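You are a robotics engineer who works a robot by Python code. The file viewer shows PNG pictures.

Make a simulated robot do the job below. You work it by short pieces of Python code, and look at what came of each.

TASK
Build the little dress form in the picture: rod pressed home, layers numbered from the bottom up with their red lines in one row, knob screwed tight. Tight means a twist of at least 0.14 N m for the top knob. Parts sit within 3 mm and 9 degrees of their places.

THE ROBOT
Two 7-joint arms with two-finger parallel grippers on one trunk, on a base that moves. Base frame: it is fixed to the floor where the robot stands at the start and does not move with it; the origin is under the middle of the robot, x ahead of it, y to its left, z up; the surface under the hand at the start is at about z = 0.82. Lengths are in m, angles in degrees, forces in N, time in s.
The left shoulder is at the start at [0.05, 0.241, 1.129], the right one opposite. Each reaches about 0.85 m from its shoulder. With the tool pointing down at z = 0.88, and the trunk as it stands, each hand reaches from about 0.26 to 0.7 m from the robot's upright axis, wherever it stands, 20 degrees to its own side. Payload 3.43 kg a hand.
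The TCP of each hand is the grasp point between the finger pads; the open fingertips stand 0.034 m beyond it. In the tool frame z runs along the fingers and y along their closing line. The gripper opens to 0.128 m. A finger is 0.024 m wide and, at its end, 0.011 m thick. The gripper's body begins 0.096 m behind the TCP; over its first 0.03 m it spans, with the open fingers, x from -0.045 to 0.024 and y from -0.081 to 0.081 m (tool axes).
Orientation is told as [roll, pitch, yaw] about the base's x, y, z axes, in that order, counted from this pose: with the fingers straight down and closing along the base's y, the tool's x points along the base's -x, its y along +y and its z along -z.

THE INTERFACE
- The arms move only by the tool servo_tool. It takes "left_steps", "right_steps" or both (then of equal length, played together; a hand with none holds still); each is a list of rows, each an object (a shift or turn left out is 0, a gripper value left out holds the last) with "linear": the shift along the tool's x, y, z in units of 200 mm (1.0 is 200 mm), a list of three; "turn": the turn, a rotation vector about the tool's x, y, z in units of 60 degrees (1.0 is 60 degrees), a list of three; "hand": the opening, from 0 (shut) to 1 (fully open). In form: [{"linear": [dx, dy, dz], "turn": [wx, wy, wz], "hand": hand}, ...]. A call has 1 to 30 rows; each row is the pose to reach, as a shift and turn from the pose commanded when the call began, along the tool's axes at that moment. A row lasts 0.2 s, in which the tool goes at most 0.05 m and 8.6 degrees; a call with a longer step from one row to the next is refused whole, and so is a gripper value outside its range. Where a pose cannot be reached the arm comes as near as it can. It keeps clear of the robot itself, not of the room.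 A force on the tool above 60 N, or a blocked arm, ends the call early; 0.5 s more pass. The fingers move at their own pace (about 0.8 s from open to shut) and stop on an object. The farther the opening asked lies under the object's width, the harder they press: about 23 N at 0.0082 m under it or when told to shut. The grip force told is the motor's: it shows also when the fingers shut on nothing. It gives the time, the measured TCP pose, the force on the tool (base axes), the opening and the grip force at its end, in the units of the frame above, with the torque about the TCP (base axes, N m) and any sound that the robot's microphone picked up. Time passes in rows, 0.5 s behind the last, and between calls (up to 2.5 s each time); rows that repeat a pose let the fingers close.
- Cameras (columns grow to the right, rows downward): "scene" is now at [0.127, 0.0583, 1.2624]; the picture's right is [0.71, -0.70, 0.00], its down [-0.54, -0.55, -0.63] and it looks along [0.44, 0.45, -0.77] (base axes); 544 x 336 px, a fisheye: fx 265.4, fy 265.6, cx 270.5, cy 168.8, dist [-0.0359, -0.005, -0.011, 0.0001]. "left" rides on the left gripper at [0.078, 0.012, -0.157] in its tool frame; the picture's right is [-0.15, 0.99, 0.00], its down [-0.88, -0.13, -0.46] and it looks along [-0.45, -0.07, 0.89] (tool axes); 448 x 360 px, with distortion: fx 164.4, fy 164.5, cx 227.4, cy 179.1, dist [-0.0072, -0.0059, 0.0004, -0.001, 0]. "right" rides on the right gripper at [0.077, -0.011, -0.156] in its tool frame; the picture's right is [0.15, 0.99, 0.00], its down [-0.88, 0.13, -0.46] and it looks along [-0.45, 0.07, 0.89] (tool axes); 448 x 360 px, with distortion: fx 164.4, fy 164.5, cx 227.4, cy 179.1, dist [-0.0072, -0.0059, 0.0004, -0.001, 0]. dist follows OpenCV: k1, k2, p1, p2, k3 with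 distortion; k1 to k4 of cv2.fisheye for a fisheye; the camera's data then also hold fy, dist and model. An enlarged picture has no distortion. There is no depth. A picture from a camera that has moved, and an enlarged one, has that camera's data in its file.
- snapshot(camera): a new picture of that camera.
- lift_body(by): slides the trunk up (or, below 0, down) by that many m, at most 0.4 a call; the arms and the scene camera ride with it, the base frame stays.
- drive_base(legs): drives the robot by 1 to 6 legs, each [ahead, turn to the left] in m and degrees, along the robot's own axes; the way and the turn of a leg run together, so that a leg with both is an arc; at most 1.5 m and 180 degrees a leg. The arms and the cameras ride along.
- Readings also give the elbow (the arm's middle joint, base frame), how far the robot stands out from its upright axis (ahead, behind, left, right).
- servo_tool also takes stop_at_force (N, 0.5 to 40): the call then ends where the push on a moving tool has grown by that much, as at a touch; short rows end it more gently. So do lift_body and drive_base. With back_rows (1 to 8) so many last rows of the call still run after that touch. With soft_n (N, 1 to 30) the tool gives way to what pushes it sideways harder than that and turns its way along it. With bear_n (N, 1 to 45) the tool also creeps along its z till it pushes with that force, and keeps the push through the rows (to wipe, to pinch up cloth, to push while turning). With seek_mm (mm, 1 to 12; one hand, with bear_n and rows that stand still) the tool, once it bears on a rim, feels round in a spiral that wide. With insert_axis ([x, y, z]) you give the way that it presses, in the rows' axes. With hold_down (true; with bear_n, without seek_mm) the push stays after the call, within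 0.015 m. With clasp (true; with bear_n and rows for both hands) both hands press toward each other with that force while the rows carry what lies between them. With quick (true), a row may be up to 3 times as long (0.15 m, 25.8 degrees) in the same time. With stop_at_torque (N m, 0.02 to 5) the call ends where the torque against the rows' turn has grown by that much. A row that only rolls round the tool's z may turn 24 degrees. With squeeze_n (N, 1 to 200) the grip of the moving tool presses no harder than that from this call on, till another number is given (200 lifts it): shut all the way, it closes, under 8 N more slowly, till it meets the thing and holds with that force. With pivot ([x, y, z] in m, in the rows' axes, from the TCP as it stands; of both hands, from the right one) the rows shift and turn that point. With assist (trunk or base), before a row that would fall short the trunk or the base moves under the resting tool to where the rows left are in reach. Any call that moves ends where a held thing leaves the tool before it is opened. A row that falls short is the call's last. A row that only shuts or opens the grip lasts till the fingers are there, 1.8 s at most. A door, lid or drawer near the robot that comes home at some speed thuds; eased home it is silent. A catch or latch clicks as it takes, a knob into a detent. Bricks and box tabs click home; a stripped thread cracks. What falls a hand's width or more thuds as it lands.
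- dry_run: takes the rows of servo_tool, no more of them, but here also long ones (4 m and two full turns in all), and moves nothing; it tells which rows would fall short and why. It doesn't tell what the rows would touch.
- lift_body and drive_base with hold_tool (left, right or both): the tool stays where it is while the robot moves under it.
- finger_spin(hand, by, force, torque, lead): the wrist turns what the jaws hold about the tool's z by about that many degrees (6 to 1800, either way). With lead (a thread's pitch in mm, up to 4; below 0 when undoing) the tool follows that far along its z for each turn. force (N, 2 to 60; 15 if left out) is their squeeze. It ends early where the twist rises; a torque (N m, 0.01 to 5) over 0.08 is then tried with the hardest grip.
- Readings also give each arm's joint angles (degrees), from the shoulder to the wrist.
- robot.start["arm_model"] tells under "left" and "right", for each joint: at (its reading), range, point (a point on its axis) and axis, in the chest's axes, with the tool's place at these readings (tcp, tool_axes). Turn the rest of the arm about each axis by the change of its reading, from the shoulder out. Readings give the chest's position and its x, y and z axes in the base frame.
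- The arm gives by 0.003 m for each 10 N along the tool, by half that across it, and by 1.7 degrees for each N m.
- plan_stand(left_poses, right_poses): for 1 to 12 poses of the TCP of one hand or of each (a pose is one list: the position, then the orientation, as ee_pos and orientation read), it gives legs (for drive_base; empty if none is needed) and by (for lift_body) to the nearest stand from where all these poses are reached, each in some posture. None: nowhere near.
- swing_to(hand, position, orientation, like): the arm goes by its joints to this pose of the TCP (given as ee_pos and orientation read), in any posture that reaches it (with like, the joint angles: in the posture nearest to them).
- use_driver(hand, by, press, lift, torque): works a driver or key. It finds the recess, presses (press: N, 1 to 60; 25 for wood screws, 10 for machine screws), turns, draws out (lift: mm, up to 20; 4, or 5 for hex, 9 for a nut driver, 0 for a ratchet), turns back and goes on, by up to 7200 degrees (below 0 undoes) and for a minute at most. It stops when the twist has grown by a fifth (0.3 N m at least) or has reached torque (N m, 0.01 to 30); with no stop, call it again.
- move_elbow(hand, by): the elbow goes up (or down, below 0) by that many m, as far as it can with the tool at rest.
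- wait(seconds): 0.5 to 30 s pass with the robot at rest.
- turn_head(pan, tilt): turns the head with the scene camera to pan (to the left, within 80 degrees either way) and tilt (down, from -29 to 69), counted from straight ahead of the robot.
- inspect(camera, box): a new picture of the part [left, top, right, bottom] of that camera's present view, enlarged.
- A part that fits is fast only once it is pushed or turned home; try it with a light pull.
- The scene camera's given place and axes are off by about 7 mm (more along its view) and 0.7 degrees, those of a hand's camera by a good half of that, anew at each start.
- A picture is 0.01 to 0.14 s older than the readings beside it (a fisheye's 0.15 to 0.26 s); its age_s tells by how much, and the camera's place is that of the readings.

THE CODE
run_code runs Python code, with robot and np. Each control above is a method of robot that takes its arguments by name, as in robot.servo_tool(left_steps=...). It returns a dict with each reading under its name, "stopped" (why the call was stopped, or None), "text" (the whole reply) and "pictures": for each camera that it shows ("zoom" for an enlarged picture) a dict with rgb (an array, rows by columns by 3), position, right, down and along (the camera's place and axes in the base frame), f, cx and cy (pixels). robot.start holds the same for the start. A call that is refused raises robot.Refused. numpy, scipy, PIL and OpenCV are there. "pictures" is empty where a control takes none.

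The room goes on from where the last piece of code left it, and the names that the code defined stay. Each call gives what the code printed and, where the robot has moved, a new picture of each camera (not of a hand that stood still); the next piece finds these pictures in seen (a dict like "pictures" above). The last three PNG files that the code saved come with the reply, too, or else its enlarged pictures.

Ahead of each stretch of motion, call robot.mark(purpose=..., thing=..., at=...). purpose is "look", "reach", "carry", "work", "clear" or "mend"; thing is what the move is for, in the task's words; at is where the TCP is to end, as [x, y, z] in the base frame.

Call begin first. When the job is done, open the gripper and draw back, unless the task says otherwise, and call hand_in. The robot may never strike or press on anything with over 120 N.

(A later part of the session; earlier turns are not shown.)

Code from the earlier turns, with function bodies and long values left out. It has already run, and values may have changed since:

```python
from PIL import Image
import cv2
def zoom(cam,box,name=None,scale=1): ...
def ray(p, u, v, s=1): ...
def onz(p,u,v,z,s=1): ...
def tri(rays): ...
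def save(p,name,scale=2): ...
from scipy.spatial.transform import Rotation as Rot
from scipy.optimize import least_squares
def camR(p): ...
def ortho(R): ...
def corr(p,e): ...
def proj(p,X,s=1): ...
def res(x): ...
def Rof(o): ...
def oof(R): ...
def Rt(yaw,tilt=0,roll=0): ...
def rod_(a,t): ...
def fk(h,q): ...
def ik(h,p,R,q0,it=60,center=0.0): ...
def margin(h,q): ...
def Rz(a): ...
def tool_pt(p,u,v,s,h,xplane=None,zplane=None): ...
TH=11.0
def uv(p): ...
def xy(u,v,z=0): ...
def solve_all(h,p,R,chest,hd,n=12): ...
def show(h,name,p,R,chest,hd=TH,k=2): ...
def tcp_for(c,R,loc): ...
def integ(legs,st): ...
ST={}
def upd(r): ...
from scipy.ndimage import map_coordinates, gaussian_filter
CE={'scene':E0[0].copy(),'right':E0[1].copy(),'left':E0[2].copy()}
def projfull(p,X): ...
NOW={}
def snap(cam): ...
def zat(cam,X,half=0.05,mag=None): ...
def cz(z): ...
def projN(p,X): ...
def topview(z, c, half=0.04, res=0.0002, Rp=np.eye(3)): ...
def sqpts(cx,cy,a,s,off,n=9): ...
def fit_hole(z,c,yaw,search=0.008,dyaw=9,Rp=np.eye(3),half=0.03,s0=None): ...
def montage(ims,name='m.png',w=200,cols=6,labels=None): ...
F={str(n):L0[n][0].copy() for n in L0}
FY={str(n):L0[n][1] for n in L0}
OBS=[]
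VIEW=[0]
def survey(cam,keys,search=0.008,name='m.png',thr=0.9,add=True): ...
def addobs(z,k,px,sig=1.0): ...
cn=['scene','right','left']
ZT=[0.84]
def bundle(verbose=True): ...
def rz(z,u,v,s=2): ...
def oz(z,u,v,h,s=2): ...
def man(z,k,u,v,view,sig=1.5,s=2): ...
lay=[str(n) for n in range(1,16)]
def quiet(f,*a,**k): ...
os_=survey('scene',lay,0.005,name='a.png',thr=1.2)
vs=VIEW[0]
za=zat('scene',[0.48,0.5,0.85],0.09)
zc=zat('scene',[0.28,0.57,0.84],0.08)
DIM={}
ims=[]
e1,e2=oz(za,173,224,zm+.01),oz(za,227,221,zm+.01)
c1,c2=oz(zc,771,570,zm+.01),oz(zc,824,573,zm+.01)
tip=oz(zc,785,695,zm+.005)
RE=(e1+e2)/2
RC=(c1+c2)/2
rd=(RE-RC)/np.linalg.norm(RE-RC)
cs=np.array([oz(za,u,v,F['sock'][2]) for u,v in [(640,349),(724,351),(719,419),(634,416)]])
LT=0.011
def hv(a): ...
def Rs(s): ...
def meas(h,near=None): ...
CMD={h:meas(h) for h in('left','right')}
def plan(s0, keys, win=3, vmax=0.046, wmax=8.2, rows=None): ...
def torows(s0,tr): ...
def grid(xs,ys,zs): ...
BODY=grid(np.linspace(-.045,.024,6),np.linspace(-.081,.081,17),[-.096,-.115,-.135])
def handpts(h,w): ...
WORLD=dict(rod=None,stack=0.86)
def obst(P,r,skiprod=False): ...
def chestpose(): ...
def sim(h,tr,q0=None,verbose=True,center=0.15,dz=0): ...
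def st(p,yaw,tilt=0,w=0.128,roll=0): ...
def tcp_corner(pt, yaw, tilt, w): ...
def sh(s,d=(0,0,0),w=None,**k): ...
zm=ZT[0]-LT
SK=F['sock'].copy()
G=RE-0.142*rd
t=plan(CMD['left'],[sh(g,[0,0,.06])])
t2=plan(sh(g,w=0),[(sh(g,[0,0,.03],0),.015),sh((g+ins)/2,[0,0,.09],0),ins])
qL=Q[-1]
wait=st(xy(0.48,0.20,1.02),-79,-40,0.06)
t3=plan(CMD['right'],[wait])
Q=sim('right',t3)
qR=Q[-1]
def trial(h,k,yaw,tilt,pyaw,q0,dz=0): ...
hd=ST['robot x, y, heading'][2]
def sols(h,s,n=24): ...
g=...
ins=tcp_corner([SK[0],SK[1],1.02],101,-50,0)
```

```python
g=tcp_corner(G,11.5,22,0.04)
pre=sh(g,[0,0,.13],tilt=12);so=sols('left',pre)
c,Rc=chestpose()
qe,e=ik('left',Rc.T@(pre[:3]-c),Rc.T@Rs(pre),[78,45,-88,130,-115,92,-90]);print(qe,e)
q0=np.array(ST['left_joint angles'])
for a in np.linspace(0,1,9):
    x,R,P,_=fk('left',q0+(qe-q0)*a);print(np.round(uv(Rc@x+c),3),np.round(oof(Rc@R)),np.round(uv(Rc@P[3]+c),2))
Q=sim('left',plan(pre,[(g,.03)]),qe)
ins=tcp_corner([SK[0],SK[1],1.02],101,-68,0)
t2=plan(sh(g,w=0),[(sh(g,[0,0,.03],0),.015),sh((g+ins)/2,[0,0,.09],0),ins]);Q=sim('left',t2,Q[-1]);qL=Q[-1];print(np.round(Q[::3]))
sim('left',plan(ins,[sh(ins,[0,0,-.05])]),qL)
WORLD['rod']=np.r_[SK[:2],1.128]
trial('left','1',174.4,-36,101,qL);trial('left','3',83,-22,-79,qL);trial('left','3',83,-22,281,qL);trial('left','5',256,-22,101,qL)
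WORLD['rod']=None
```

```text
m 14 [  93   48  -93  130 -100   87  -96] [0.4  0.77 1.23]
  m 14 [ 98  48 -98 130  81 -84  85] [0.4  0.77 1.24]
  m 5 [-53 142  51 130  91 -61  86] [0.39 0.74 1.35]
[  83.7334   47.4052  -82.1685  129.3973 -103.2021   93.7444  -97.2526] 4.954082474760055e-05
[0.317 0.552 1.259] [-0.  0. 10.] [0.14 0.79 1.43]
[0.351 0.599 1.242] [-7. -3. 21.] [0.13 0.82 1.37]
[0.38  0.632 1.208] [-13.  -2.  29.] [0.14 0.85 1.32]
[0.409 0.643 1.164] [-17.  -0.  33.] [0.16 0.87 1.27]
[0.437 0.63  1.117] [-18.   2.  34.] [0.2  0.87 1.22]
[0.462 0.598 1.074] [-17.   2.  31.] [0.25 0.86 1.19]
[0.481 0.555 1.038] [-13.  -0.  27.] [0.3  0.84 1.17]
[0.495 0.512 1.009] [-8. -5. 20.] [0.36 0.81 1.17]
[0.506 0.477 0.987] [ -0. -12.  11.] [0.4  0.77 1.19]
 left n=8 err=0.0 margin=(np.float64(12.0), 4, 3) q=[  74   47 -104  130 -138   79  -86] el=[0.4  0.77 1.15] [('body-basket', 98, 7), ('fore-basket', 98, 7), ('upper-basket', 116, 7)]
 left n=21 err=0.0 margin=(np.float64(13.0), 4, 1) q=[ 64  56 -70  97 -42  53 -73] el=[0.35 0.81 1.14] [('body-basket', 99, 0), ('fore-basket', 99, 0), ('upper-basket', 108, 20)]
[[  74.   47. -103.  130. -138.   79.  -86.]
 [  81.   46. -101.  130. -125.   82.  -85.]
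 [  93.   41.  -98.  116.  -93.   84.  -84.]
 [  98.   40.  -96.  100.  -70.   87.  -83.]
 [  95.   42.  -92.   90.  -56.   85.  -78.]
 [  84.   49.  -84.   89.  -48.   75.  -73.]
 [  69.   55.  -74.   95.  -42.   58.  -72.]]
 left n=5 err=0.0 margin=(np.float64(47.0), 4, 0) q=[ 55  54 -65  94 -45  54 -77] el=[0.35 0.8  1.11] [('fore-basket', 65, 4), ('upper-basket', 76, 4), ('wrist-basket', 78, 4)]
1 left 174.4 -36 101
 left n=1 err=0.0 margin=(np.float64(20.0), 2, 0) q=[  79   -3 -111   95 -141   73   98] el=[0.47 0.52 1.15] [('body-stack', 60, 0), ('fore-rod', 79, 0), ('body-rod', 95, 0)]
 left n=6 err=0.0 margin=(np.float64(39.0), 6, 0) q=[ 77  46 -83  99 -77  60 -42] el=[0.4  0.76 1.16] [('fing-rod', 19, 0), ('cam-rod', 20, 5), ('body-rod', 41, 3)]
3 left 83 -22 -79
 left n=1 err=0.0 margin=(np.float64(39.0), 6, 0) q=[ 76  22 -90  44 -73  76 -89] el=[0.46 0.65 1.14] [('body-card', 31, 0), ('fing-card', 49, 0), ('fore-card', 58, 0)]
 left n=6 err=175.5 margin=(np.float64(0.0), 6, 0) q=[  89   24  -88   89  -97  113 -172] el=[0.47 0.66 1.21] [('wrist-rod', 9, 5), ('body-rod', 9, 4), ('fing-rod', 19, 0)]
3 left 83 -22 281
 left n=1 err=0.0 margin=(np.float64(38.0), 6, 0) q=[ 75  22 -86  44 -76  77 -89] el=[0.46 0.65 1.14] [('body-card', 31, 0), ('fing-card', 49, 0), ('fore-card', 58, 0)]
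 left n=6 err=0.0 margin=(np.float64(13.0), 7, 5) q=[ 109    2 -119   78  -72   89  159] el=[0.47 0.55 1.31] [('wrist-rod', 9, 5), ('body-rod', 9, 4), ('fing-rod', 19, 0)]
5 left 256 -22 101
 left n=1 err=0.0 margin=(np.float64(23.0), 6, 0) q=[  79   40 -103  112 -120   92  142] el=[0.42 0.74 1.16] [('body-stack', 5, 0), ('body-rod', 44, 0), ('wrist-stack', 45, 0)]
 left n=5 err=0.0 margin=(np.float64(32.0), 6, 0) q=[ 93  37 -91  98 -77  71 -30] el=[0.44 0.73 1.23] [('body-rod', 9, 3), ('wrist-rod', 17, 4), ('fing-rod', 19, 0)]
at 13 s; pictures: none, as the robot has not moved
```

```python
LOG=[]
def rep(r,hands=('left','right')):
    print('t',r['time'],'stopped',r['stopped'],'chest z',r['chest position'][2],[ (k,r[k]) for k in r if 'sound' in k or 'heard' in k])
    for h in hands:
        if h+'_ee_pos' not in r: continue
        m=meas(h,CMD[h]);d=m-CMD[h]
        print(' ',h,'uvz',np.round(uv(m[:3]),4),'d',np.round(d[:3]*1e3,1),np.round(d[3:6],1),'w',round(m[6],4),'grip',r[h+'_gripper_force'],'F',r[h+'_ft_force'],'M',r[h+'_moment'],'q',np.round(r[h+'_joint angles']).astype(int),'el',np.round(uv(r[h+'_elbow']),2))
    known=('time','left_','right_','trunk','robot x','stands','chest','head')
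    for l in r['text'].split('\n'):
        if l and not l.startswith(known): print('  >>',l)
def run(left=None,right=None,dry=False,**kw):
    T={h:t for h,t in(('left',left),('right',right)) if t is not None};n=max(len(t) for t in T.values())
    T={h:np.vstack([t,np.repeat(t[-1:],n-len(t),0)]) for h,t in T.items()}
    if dry:
        print('dry:',robot.dry_run(**{h+'_steps':torows(CMD[h],t) for h,t in T.items()})['text']);return
    r=upd(robot.servo_tool(**{h+'_steps':torows(CMD[h],t) for h,t in T.items()},**kw))
    for h,t in T.items():
        CMD[h]=t[-1].copy()
        if r['stopped'] or kw.get('bear_n') or kw.get('soft_n'):
            m=meas(h,CMD[h]);m[6]=CMD[h][6];CMD[h]=m
        LOG.append((h,CMD[h].copy(),meas(h,CMD[h])))
    rep(r,T.keys());return r
robot.mark(purpose='reach',thing='turned post',at=list(map(float,wait[:3])))
r=run(right=plan(CMD['right'],[wait]))
robot.mark(purpose='reach',thing='rod',at=list(map(float,pre[:3])))
r=upd(robot.swing_to(hand='left',position=list(map(float,pre[:3])),orientation=[0,-12,11.5],like=list(map(float,qe))))
CMD['left']=sh(pre,w=0.128);rep(r)
```

```text
t 16.7 stopped None chest z 1.2154 []
  right uvz [0.4787 0.1988 1.022 ] d [-1.  -1.4  2. ] [ 0.2  0.1 -0.1] w 0.0603 grip 0.1 F [-1.1, -0.2, 0.9] M [-0.02, -0.04, -0.01] q [ 86  64 -88 124 -68  57 -40] el [ 0.3  -0.19  1.2 ]
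  >> right joints allow a turn about the tool's z of: [240.0, -130.0]
t 20.8 stopped None chest z 1.2158 []
  left uvz [0.5055 0.4776 0.9867] d [-0.5  0.5 -0.5] [ 0.2  0.  -0.2] w 0.1277 grip 0.0 F [0.6, -0.6, 0.4] M [0.03, 0.0, -0.01] q [  82   48  -82  129 -104   94  -98] el [0.4  0.77 1.19]
  right uvz [0.4789 0.1988 1.0218] d [-0.8 -1.4  1.8] [ 0.1  0.2 -0.1] w 0.0603 grip 0.0 F [-0.1, 0.4, -0.6] M [-0.03, 0.01, 0.0] q [ 86  64 -88 124 -68  57 -40] el [ 0.3  -0.2   1.21]
at 21 s; pictures: scene, right, left
```

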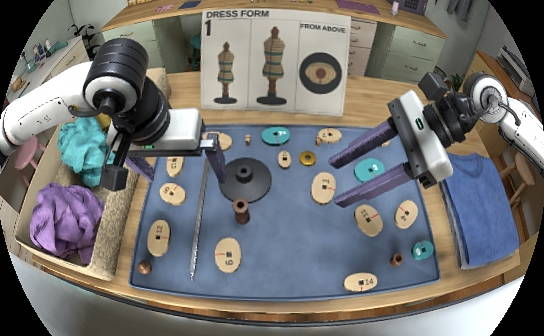

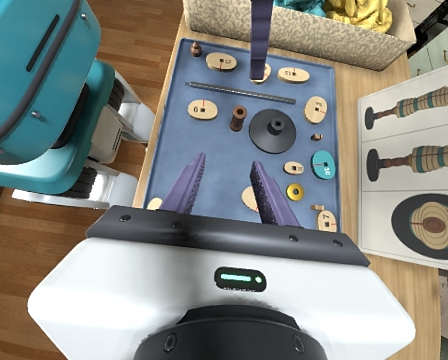

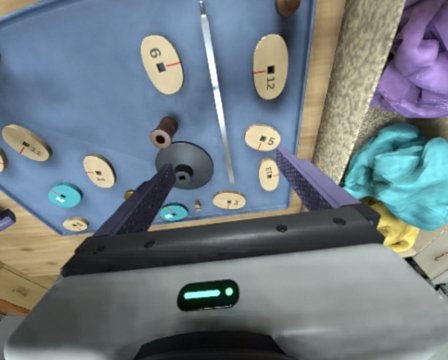

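```python
def surv(cam,keys,search=0.004,thr=1.3):
    o=quiet(survey,cam,keys,search,name='tmp.png',thr=thr);import os
    if os.path.exists('tmp.png'): os.remove('tmp.png')
    ok=[k for k,h in o.items() if h['score']>thr and h['rms']<.35]
    if ok: print(cam,'view',VIEW[0],ok,'mean d',np.round(np.mean([o[k]['X']-F[k] for k in ok],0)[:2]*1e3,1))
    return o
o=surv('right',lay,.006);vr=VIEW[0];o=surv('left',lay,.006);vl=VIEW[0];o=surv('scene',lay);vs=VIEW[0]
bundle();print({v:np.round(np.r_[e[:3]*1e3,np.degrees(e[3:])],2) for v,e in bundle.V.items() if v>=vr})
zh=zoom('scene',[370,45,510,195],'a.png',1.8);zh['cam']='scene'
zr=zat('right',[0.48,0.5,0.85],0.09);save(zr,'b.png',2)
zl=zat('left',[0.48,0.5,0.85],0.09);save(zl,'c.png',2)
```

```text
right view 7 ['3', '7', '9', '10', '12', '13', '15'] mean d [-1.2  3.1]
left view 8 ['1', '2', '3', '5', '8', '9', '10', '11', '12', '13'] mean d [1.2 0.9]
scene view 9 ['1', '2', '4', '5', '7', '9', '10', '11', '12', '13', '14', '15'] mean d [-0.4  0.6]
scene [-2.6  0.9  2.5] [0.11 0.95 0.29] sd [0.8 1.  1.7] [0.07 0.08 0.09]
right [-1.   0.8 -8.4] [-0.19  0.19 -0.42] sd [0.8 0.7 1.8] [0.08 0.07 0.09]
left [4.  2.  1.3] [-0.15  0.34  0.44] sd [1.  1.1 1.6] [0.07 0.07 0.08]
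zt 0.8329 +- 0.0018 rms 0.35 worst [('right', -2, '4', np.float64(1.1)), ('right', -2, '14', np.float64(1.0)), ('scene', -1, '1', np.float64(0.8))]
{7: array([-0.08,  0.14, -0.29,  0.  ,  0.  ,  0.02]), 8: array([-0.2 , -0.17, -0.02,  0.01, -0.01,  0.03]), 9: array([ 0.06, -0.04,  0.13, -0.01,  0.01, -0.02])}
scene [370, 45, 510, 195] 1.57 times; it has an f, cx and cy of its own 416.8 -165.8 423.4 (544, 544, 3)
at 21 s; pictures: a.png, b.png, c.png
```

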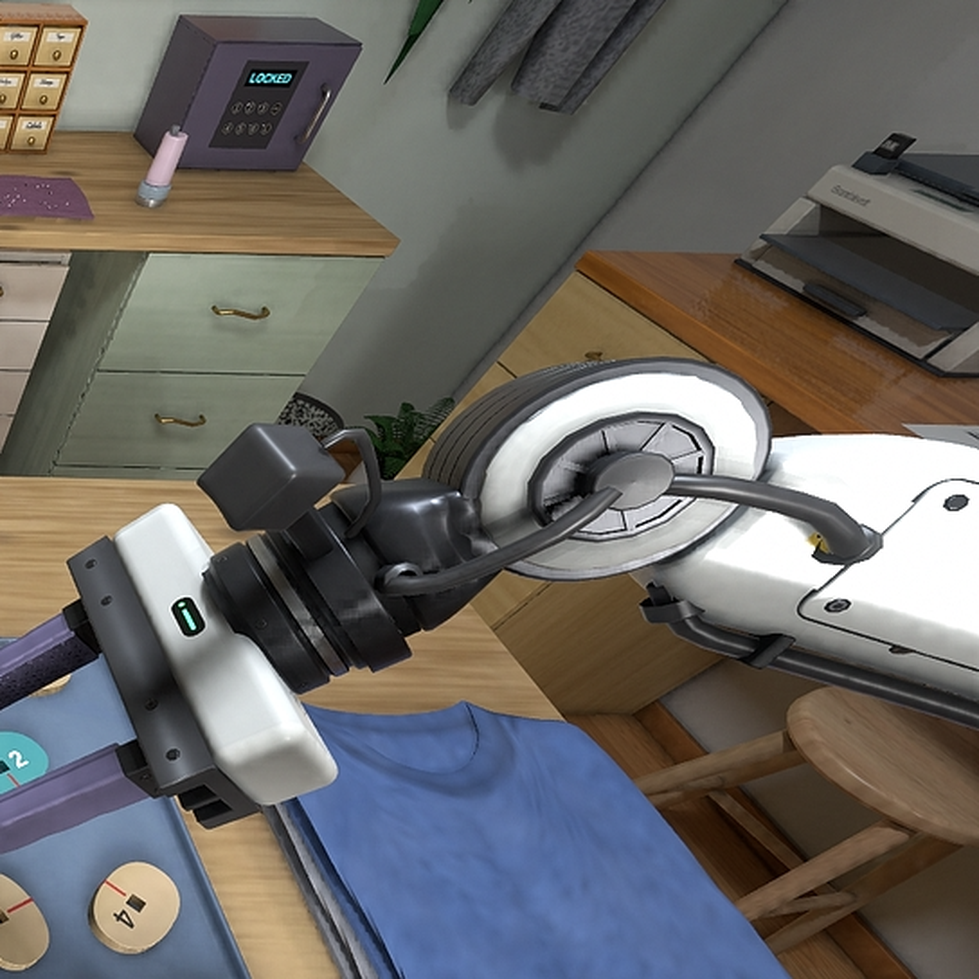

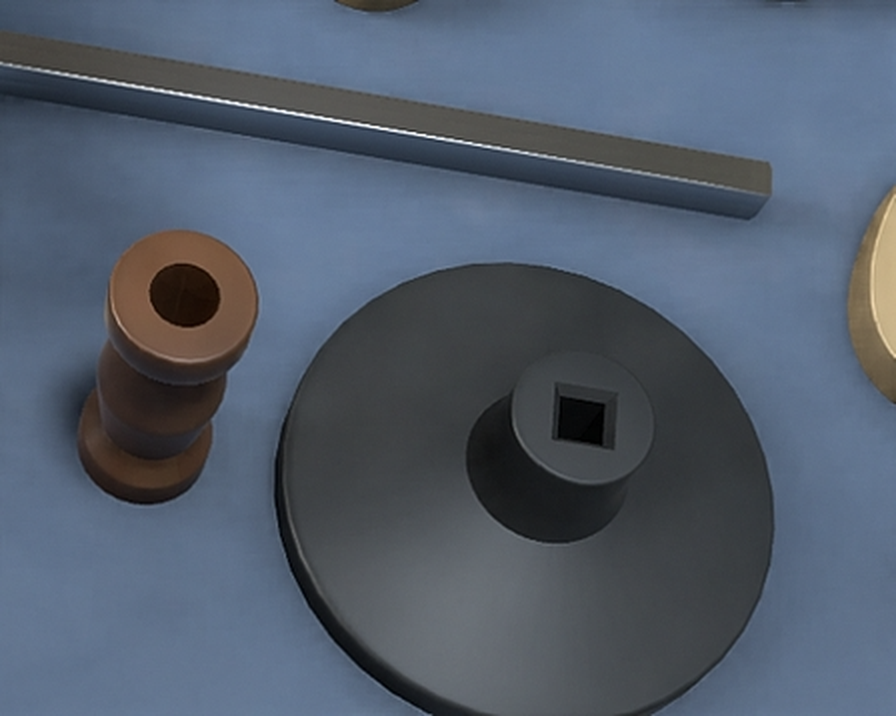

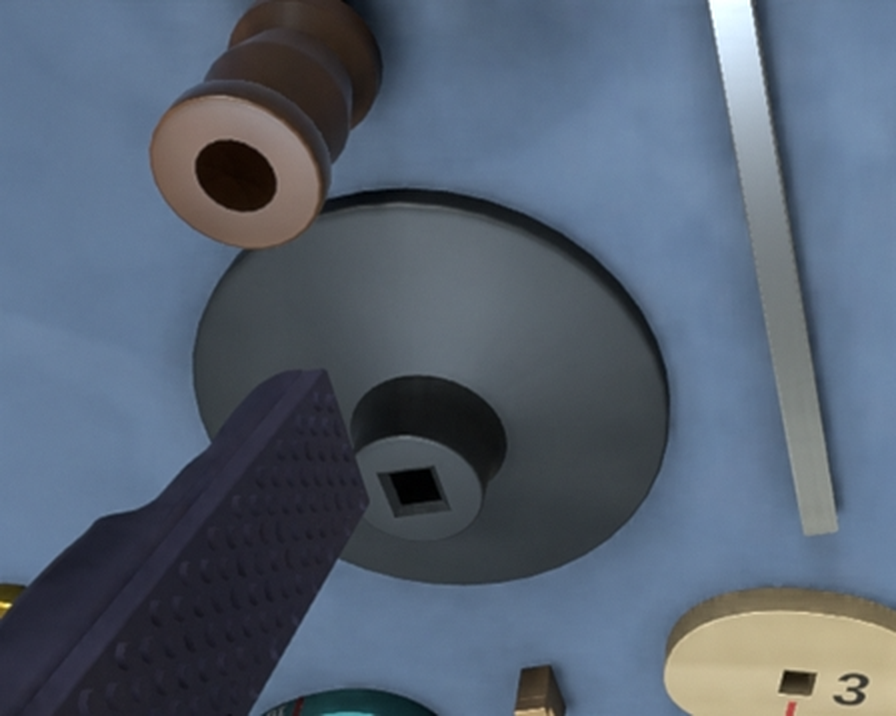

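```python
def quadc(c):
    c=np.c_[np.array(c,float),np.ones(4)];x=np.cross(np.cross(c[0],c[2]),np.cross(c[1],c[3]));return x[:2]/x[2]
man(zr,'post',185,295,vr);man(zl,'post',236,175,vl)
man(zr,'sock',*quadc([(556,382),(618,392),(615,450),(553,439)]),vr);man(zl,'sock',*quadc([(377,473),(435,466),(452,511),(394,517)]),vl)
bundle();print(F['post'],F['sock'])
zm=ZT[0]-LT
E_,rr=tri([rz(zl,822,533.5),rz(zr,771,179.5),rz(za,200,222.5)]);print('rod end top',E_,rr)
c1,c2=oz(zc,771,570,zm+.01),oz(zc,824,573,zm+.01);RC=(c1+c2)/2;RE=oz(zl,822,533.5,zm+.01)
a=oz(zl,731,0,zm+.01);print(RE,a,RC,np.degrees(np.arctan2(*(RE-a)[1::-1])),np.degrees(np.arctan2(*(RE-RC)[1::-1])))
rd=(RE-RC)/np.linalg.norm(RE-RC);ry=np.degrees(np.arctan2(rd[1],rd[0]))
# camera housing check: project tool-frame points in the scene zoom
im=zh['rgb'].copy();s=meas('right');R=Rs(s)
cp=corr(NOW['right'],CE['right']);Rc_=ortho(camR(cp))
for d,col in [(0,(255,0,0)),(-.01,(255,255,0)),(-.04,(0,255,0))]:
    P=np.array([cp['position']+Rc_@np.array([a*.021,b*.021,d]) for a,b in[(-1,-1),(-1,1),(1,1),(1,-1)]])
    cv2.polylines(im,[np.round(projN(cz(zh),P)).astype(np.int32)],True,col,1)
Image.fromarray(im[200:480,0:280]).resize((840,840),Image.LANCZOS).save('a.png')
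```

```text
scene [-2.6  0.9  2.6] [0.11 0.95 0.29] sd [0.8 0.9 1.7] [0.07 0.08 0.09]
right [-1.   0.9 -8.3] [-0.19  0.2  -0.42] sd [0.8 0.7 1.8] [0.08 0.07 0.09]
left [4.  2.1 1.4] [-0.14  0.34  0.44] sd [1.  1.  1.6] [0.07 0.07 0.08]
zt 0.8329 +- 0.0018 rms 0.35 worst [('right', -2, '4', np.float64(1.1)), ('right', -2, '14', np.float64(1.0)), ('scene', -1, '1', np.float64(0.8))]
[0.4169 0.4697 0.8822] [0.5099 0.489  0.8622]
rod end top [0.5468 0.5949 0.8314] [np.float64(0.0004739193558597946), np.float64(0.00010614524324533087), np.float64(0.0004294832104415822)]
[0.5469 0.5951 0.8319] [0.3968 0.5641 0.8319] [0.2735 0.5383 0.8319] 11.66554926105884 11.744093725251807
at 21 s; pictures: a.png
```

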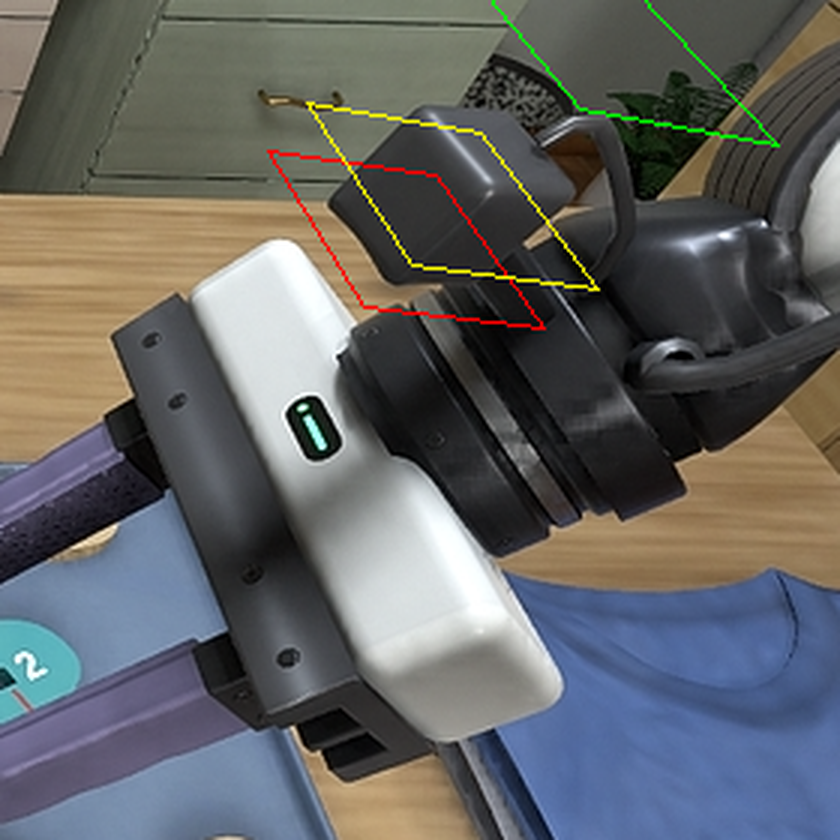

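```python
G=RE-0.142*rd;G[2]=zm
g=tcp_corner(G,ry,22,0.034)
robot.mark(purpose='reach',thing='rod',at=list(map(float,g[:3])))
s0=CMD['left'].copy()
t=plan(s0,[(sh(g,[0,0,.06],tilt=19),.03),(sh(g,[0,0,.005]),.018)])
t[:,6]=np.interp(np.arange(len(t)),[0,2],[0.08,0.034])
r=run(left=t)
t=np.array([sh(g,[0,0,.005-.001*i]) for i in range(1,11)])
r=run(left=t,stop_at_force=2.5)
m=meas('left');print('lowest corner z',m[2]+(Rs(m)@[.012,0,.034])[2],'expected mat',zm)
snap('left');z=zat('left',G+[0,0,.005],0.04);save(z,'a.png',1.6)
```

```text
t 23.0 stopped None chest z 1.2157 []
  left uvz [0.5066 0.4786 0.8637] d [-0.3  0.6  0.8] [-0.1 -0.1  0. ] w 0.0345 grip 0.1 F [0.6, 0.1, 0.6] M [0.01, -0.01, -0.01] q [  67   48  -96  130 -139   83  -90] el [0.38 0.77 1.13]
  >> left joints allow a turn about the tool's z of: [110.0, -300.0]
t 24.4 stopped stopped in row 5 (left hand): the force on the tool changed by as much as was asked; the commanded pose now lies on the row's line, as far along as the tool got chest z 1.2157 []
  left uvz [0.5071 0.4774 0.8623] d [0. 0. 0.] [0. 0. 0.] w 0.0345 grip 0.0 F [-0.3, 0.3, 0.6] M [0.04, 0.0, -0.02] q [  67   48  -96  130 -139   82  -90] el [0.38 0.77 1.13]
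  >> left joints allow a turn about the tool's z of: [110.0, -300.0]
  >> stopped in row 5 (left hand): the force on the tool changed by as much as was asked; the commanded pose now lies on the row's line, as far along as the tool got
lowest corner z 0.8262777139765269 expected mat 0.8219282127682549
at 24 s; pictures: scene, left, a.png
```

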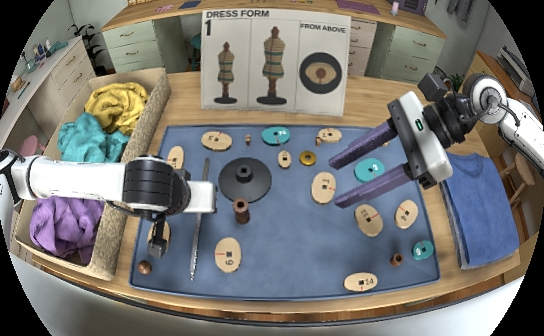

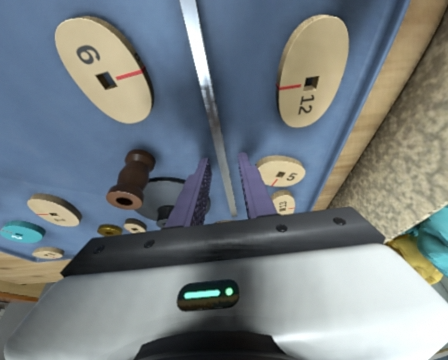

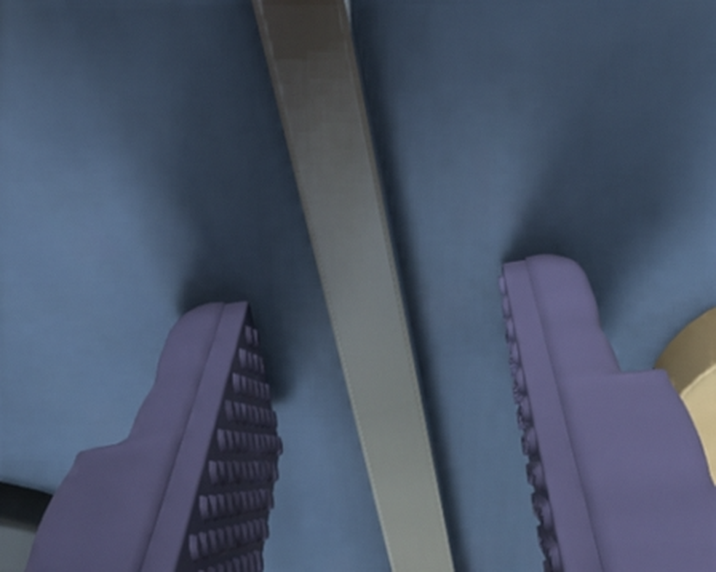

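```python
o=surv('left',['9','12','5','1','13','2'],.005,thr=1.2);o2=surv('right',lay)
bundle();zm=ZT[0]-LT
z=zat('left',G+[0,0,.005],0.04)
for u,v in [(247,302),(503,264),(316,290),(397,280)]:
    print(u,v,tool_pt(cz(z),u,v,1.6,'left',zplane=.034) if 0 else '',end='')
    o_,d_=ray(cz(z),u,v,1.6);m=meas('left');R=Rs(m);o_=R.T@(o_-m[:3]);d_=R.T@d_;print(o_+d_*(.034-o_[2])/d_[2], o_+d_*(.024-o_[2])/d_[2])
```

```text
left view 10 ['9', '12', '5', '1', '13', '2'] mean d [ 2.2 -0.3]
right view 11 ['3', '5', '7', '9', '10', '13', '15'] mean d [-0.3  0. ]
scene [-2.6  0.5  1.4] [0.12 0.96 0.28] sd [0.8 0.9 1.5] [0.07 0.08 0.08]
right [-1.3  1.  -9.6] [-0.19  0.2  -0.42] sd [0.7 0.6 1.5] [0.07 0.07 0.08]
left [3.5 2.1 0.3] [-0.16  0.33  0.44] sd [0.8 0.9 1.3] [0.06 0.06 0.07]
zt 0.8343 +- 0.0015 rms 0.35 worst [('right', -2, '4', np.float64(1.1)), ('right', -2, '14', np.float64(0.9)), ('left', -3, '9', np.float64(0.8))]
247 302 [ 0.0123 -0.0156  0.034 ] [ 0.0157 -0.014   0.024 ]
503 264 [0.0123 0.0205 0.034 ] [0.0157 0.0202 0.024 ]
316 290 [ 0.0125 -0.0057  0.034 ] [ 0.0159 -0.0047  0.024 ]
397 280 [0.0123 0.0056 0.034 ] [0.0157 0.0061 0.024 ]
at 24 s; pictures: 215_zoom.png, 216_zoom.png, 217_zoom.png
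```

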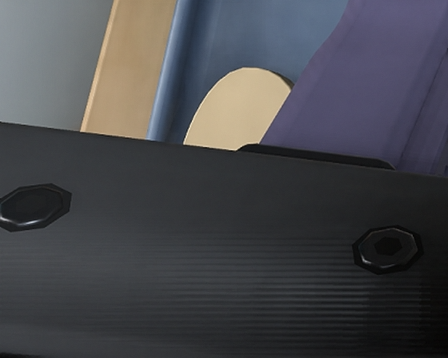

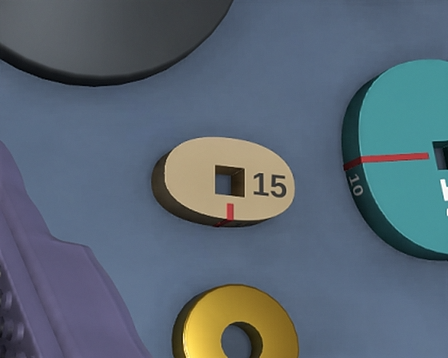

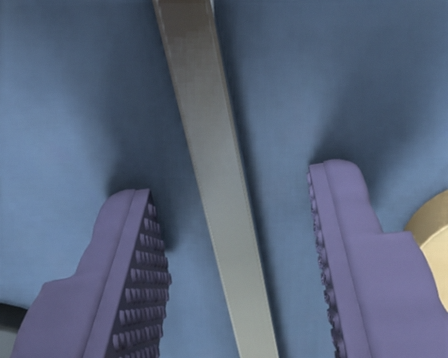

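```python
def tw(h,p):
    m=meas(h);return m[:3]+Rs(m)@np.array(p)
zfl=zat('left',tw('left',[0,0,.034]),0.03);zfr=zat('right',tw('right',[0,0,.034]),0.04)
for zz,h,nm in((zfl,'left','a.png'),(zfr,'right','b.png')):
    im=cv2.resize(zz['rgb'],None,fx=2,fy=2,interpolation=cv2.INTER_CUBIC);w=ST[h+'_width']
    im=np.clip((im/255.)**0.6*255,0,255).astype(np.uint8)
    for x in(.012,-.012):
        for sg in(1,-1):
            p=(projN(cz(zz),tw(h,[x,sg*w/2,.034]))+.5)*2-.5;cv2.circle(im,tuple(np.round(p).astype(int)),3,(0,255,0),1);print(h,x,sg,p)
    Image.fromarray(im).save(nm)
```

```text
left 0.012 1 [627.4128 206.2907]
left 0.012 -1 [239.1838 263.242 ]
left -0.012 1 [659.9702 453.5478]
left -0.012 -1 [291.4736 505.1367]
right 0.012 1 [747.9933 304.3632]
right 0.012 -1 [193.314  221.9631]
right -0.012 1 [701.5899 500.2868]
right -0.012 -1 [173.8404 425.8973]
at 24 s; pictures: a.png, b.png
```

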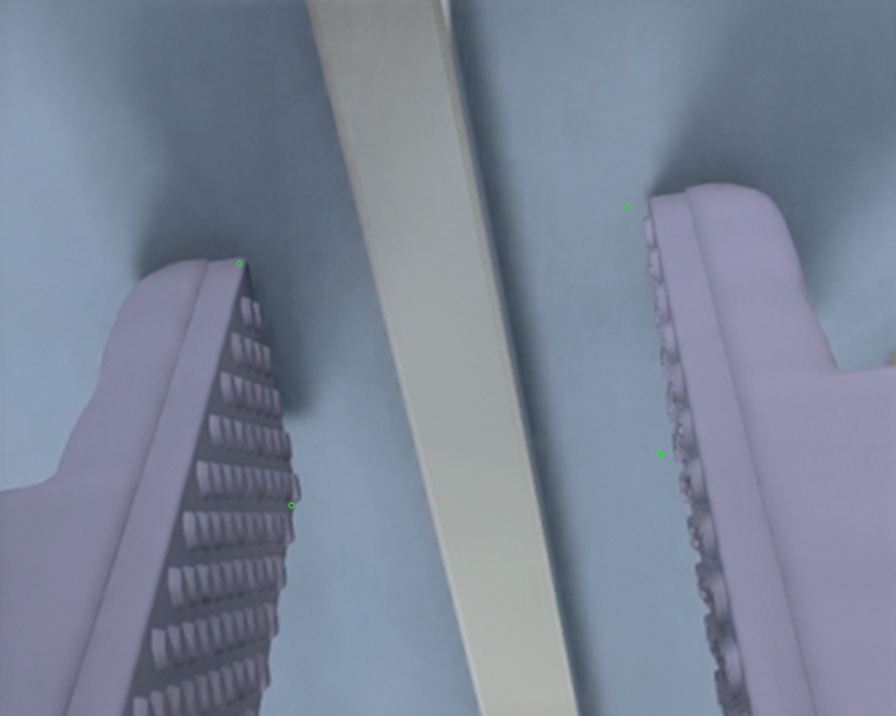

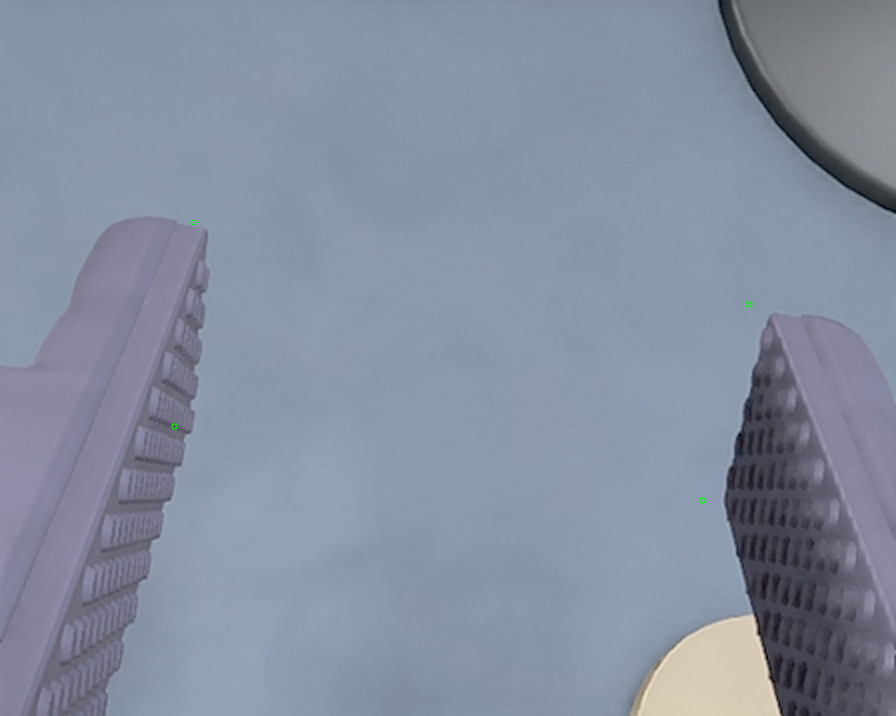

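```python
FOBS=[]
def fobs(z,h,p,u,v,s=2):
    FOBS.append(dict(cam=h,pos=np.array(z['position']),R=ortho(camR(z)),X=tw(h,p),xy=np.array([((u+.5)/s-.5-z['cx'])/z['f'],((v+.5)/s-.5-z['cy'])/z['f']])))
wl,wr=0.0342/2+.0007,0.0602/2+.0007
fobs(zfl,'left',[.012,-wl,.034],245,261);fobs(zfl,'left',[.012,wl,.034],650,198)
fobs(zfr,'right',[.012,-wr,.034],205,229);fobs(zfr,'right',[.012,wr,.034],773,315)
def bundle(verbose=True,sv=(.0006,.08),fs=0.002):
    keys=sorted({o['k'] for o in OBS});views=sorted({o['view'] for o in OBS})
    ki=np.array([keys.index(o['k']) for o in OBS]);vi=np.array([views.index(o['view']) for o in OBS]);ci=np.array([cn.index(o['cam']) for o in OBS])
    P=np.array([o['pos'] for o in OBS]);R=np.array([o['R'] for o in OBS]);XY=np.array([o['xy'] for o in OBS]);SG=np.array([o['sig'] for o in OBS])
    fc=np.array([cn.index(o['cam']) for o in FOBS]);FC=np.array([o['R'].T@(o['X']-o['pos']) for o in FOBS]);FX=np.array([o['xy'] for o in FOBS])
    nk,nv=len(keys),len(views);flat=np.array([k.isdigit() for k in keys]);Fp=np.array([F[k] for k in keys])
    vsc=np.array([3. if v<0 else 1. for v in views])[:,None]
    def un(x): return x[:18].reshape(3,6),x[18],x[19:19+3*nk].reshape(-1,3),x[19+3*nk:].reshape(-1,6)
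    def f(x):
        E,zt,X,V=un(x);e=E[ci]+V[vi]
        c=np.einsum('nji,nj->ni',R,X[ki]-P)-e[:,:3];c=Rot.from_rotvec(e[:,3:]).inv().apply(c);d=c[:,:2]/c[:,2:]-XY
        c=Rot.from_rotvec(E[fc,3:]).inv().apply(FC-E[fc,:3]);df=c[:,:2]/c[:,2:]-FX;sc=np.array([1,.6,.6])[:,None]
        return np.r_[(d/(0.0004*SG[:,None]*(1+(XY**2).sum(1))[:,None])).ravel(),(df/fs).ravel(),(E[:,:3]/(.005*sc)).ravel(),(E[:,3:]/(np.radians(.5)*sc)).ravel(),(X[flat,2]-zt)/.0002,(V[:,:3]/(sv[0]*vsc)).ravel(),(V[:,3:]/np.radians(sv[1]*vsc)).ravel(),((X-Fp)/.05).ravel()]
    x0=np.r_[np.concatenate([CE[c] for c in cn]),ZT[0],Fp.ravel(),np.zeros(6*nv)]
    so=least_squares(f,x0,x_scale=1e-3,loss='soft_l1',f_scale=2.0,max_nfev=30)
    E,zt,X,V=un(so.x);sd=np.sqrt(np.diag(np.linalg.inv(so.jac.T@so.jac)))
    for i,c in enumerate(cn):
        CE[c]=E[i].copy()
        if verbose: print(c,np.round(E[i,:3]*1e3,1),np.round(np.degrees(E[i,3:]),2),'sd',np.round(sd[6*i:6*i+3]*1e3,1),np.round(np.degrees(sd[6*i+3:6*i+6]),2))
    ZT[0]=zt
    for k,x in zip(keys,X):F[k]=x.copy()
    n=2*len(OBS);r=np.linalg.norm(so.fun[:n].reshape(-1,2),axis=1)
    print('zt',round(zt,4),'+-',round(sd[18],4),'rms',np.sqrt(np.mean(r**2)).round(2),'worst',[(OBS[i]['cam'],OBS[i]['view'],OBS[i]['k'],round(float(r[i]),1)) for i in np.argsort(-r)[:3]],'fing',np.round(so.fun[n:n+2*len(FOBS)],1))
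    bundle.V={v:V[i] for i,v in enumerate(views)};bundle.sd={k:sd[19+3*i:22+3*i] for i,k in enumerate(keys)}
bundle()
for v,e in bundle.V.items(): print(v,np.round(np.r_[e[:3]*1e3,np.degrees(e[3:])],2))
print(F['sock'],F['post'])
s0=CMD['left'].copy();gz=sh(s0,Rs(s0)@[0,-.002,0]+[0,0,-.0015])
robot.mark(purpose='reach',thing='rod',at=list(map(float,gz[:3])))
r=run(left=np.array([sh(gz,w=.02)]+[sh(gz,w=0)]*4))
snap('left');z=zat('left',tw('left',[0,0,.034]),0.04);save(z,'a.png',1.4)
```

```text
scene [-1.8  0.4  0.3] [0.12 0.97 0.28] sd [0.7 0.7 1.1] [0.07 0.08 0.09]
right [ -3.1   0.4 -10.8] [-0.18  0.28 -0.39] sd [0.4 0.4 1. ] [0.07 0.07 0.09]
left [ 2.3  2.7 -0.8] [-0.13  0.32  0.45] sd [0.4 0.4 1. ] [0.06 0.07 0.08]
zt 0.836 +- 0.0009 rms 0.38 worst [('right', -2, '4', 1.2), ('scene', -1, '1', 1.0), ('left', -3, '12', 0.8)] fing [ 0.8 -0.4 -0.7  0.6 -0.4 -0.1 -1.7 -0.8]
-3 [ 0.98  0.03  0.04 -0.04  0.03  0.05]
-2 [ 1.03  0.73  1.65 -0.2  -0.11 -0.09]
-1 [-1.19  0.39  0.39  0.    0.01  0.03]
1 [ 0.74 -0.65 -0.35  0.04  0.1  -0.03]
2 [-0.16  0.1   0.21 -0.01 -0.01  0.03]
3 [ 0.41  0.18  0.62 -0.    0.07 -0.04]
4 [ 0.04 -0.08 -0.59  0.03  0.01 -0.02]
5 [ 0.16  0.37  0.33 -0.02  0.   -0.  ]
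6 [-0.31 -0.06 -0.12  0.01 -0.05  0.  ]
7 [ 0.24  0.49 -0.28 -0.03  0.01  0.01]
8 [-0.12 -0.   -0.38 -0.01  0.    0.02]
9 [ 0.23 -0.06  0.3  -0.02  0.01 -0.01]
10 [-0.05 -0.22 -0.25  0.01 -0.01  0.04]
11 [ 0.22  0.45 -0.13 -0.04  0.03  0.02]
[0.5086 0.4874 0.8652] [0.4158 0.4682 0.8852]
t 25.8 stopped None chest z 1.2157 []
  left uvz [0.5061 0.4758 0.861 ] d [-1.1  0.2  0.2] [0. 0. 0.] w 0.0093 grip 22.7 F [0.5, -0.3, 2.3] M [-0.01, 0.15, 0.03] q [  66   47  -96  130 -139   83  -90] el [0.38 0.77 1.13]
  >> left joints allow a turn about the tool's z of: [110.0, -300.0]
at 26 s; pictures: scene, left, a.png
```

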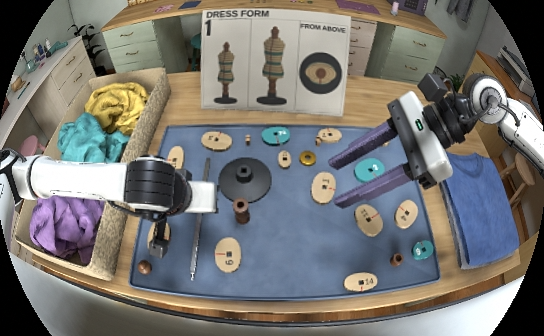

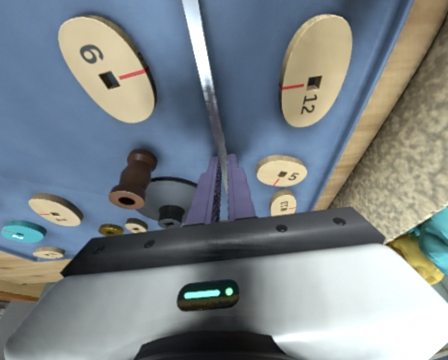

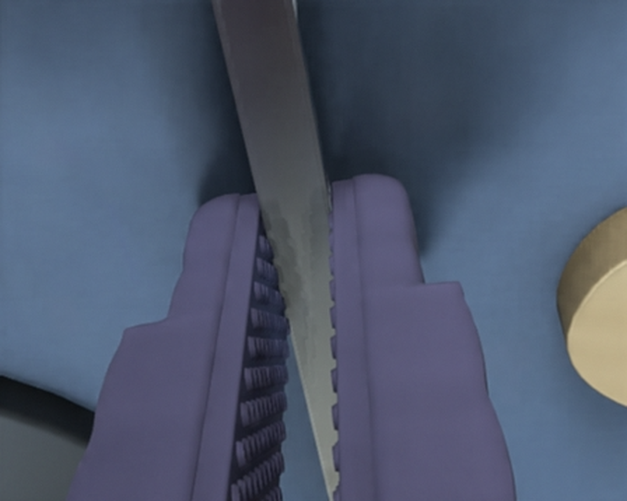

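```python
zm=ZT[0]-LT;SK=F['sock'].copy()
RE=oz(zl,822,533.5,zm+.01)-[0,0,.005]
sg=CMD['left'].copy();sg[:3]=(sg[:3]+meas('left')[:3])/2;Rg=Rs(sg)
Eloc=Rg.T@(RE-sg[:3]);Eloc[1]=0;Dloc=Rg.T@hv(sg[3]);print(Eloc,Dloc,sg)
def rodpose(endpt,yaw=101,tilt=-68,roll=0): 
    R=Rt(yaw,tilt,roll);return st(np.array(endpt)-R@Eloc,yaw,tilt,0,roll)
tl=sg[4]-90;hov=rodpose(SK+[0,0,.014],101,tl);print(Rs(hov)@Dloc,uv(hov[:3]))
s0=CMD['left']
mid=(s0+hov)/2;mid[2]=hov[2]+.025;mid[6]=0
k2=hov.copy();k2[2]+=.03
t=plan(s0,[(sh(s0,[0,0,.025]),.012),(sh(s0,[0,0,.06])+np.r_[0,0,0,5,-5,0,0],.03),mid,k2,(hov,.015)],wmax=7.5)
sim('left',t)
print(np.round([np.r_[uv(s[:3]+Rs(s)@Eloc),uv(s[:3]+Rs(s)@(Eloc-Dloc*.298))] for s in t[::2]],3))
run(left=t,dry=True)
```

```text
[-0.12    0.      0.0816] [-0.9278  0.      0.373 ] [ 0.4066  0.5635  0.8609 11.6    21.9     0.      0.    ]
[-0.  0. -1.] [0.5922 0.4123 1.021 ]
 left n=25 err=0.0 margin=(np.float64(13.0), 4, 2) q=[ 59  56 -68  96 -43  54 -75] el=[0.35 0.8  1.12] [('fore-basket', 89, 24), ('upper-basket', 95, 24), ('body-basket', 101, 0)]
[[0.649 0.477 0.832 0.351 0.474 0.832]
 [0.649 0.478 0.848 0.351 0.472 0.851]
 [0.646 0.489 0.873 0.352 0.455 0.905]
 [0.641 0.503 0.886 0.367 0.422 0.968]
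 [0.631 0.51  0.897 0.392 0.39  1.028]
 [0.617 0.508 0.91  0.425 0.364 1.087]
 [0.602 0.497 0.918 0.463 0.348 1.135]
 [0.589 0.479 0.912 0.501 0.342 1.162]
 [0.581 0.452 0.906 0.537 0.346 1.181]
 [0.581 0.421 0.905 0.567 0.359 1.196]
 [0.588 0.392 0.905 0.587 0.375 1.202]
 [0.592 0.381 0.889 0.592 0.381 1.187]
 [0.592 0.381 0.879 0.592 0.381 1.177]]
dry: every row is in reach
at 26 s; pictures: scene
```

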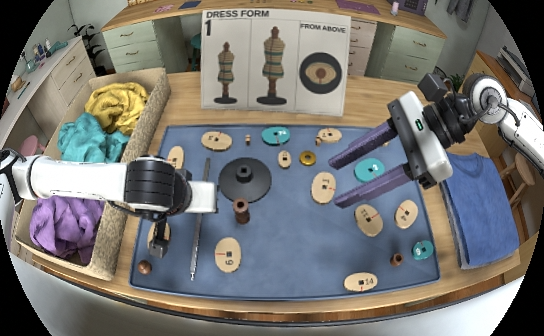

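```python
robot.mark(purpose='carry',thing='rod',at=list(map(float,hov[:3])))
r=run(left=t)
for c in cn: snap(c)
za=zat('scene',SK+[0,0,.015],0.04);zb=zat('right',SK+[0,0,.015],0.035)
tipw=SK+[0,0,.014+.28]
zt1=zat('scene',tipw,0.04)
save(za,'a.png',1.5);save(zb,'b.png',2);save(zt1,'c.png',1.2)
```

```text
t 31.1 stopped None chest z 1.2162 []
  left uvz [0.5904 0.4132 1.0201] d [-2.   0.5 -0.9] [-0.1 -0.1 -0.4] w 0.0093 grip 23.1 F [-0.9, -0.5, -0.5] M [0.07, 0.0, -0.01] q [ 49  53 -54  96 -52  58 -71] el [0.34 0.8  1.09]
  >> left joints allow a turn about the tool's z of: [110.0, -290.0]
at 31 s; pictures: scene, left, a.png, b.png, c.png
```

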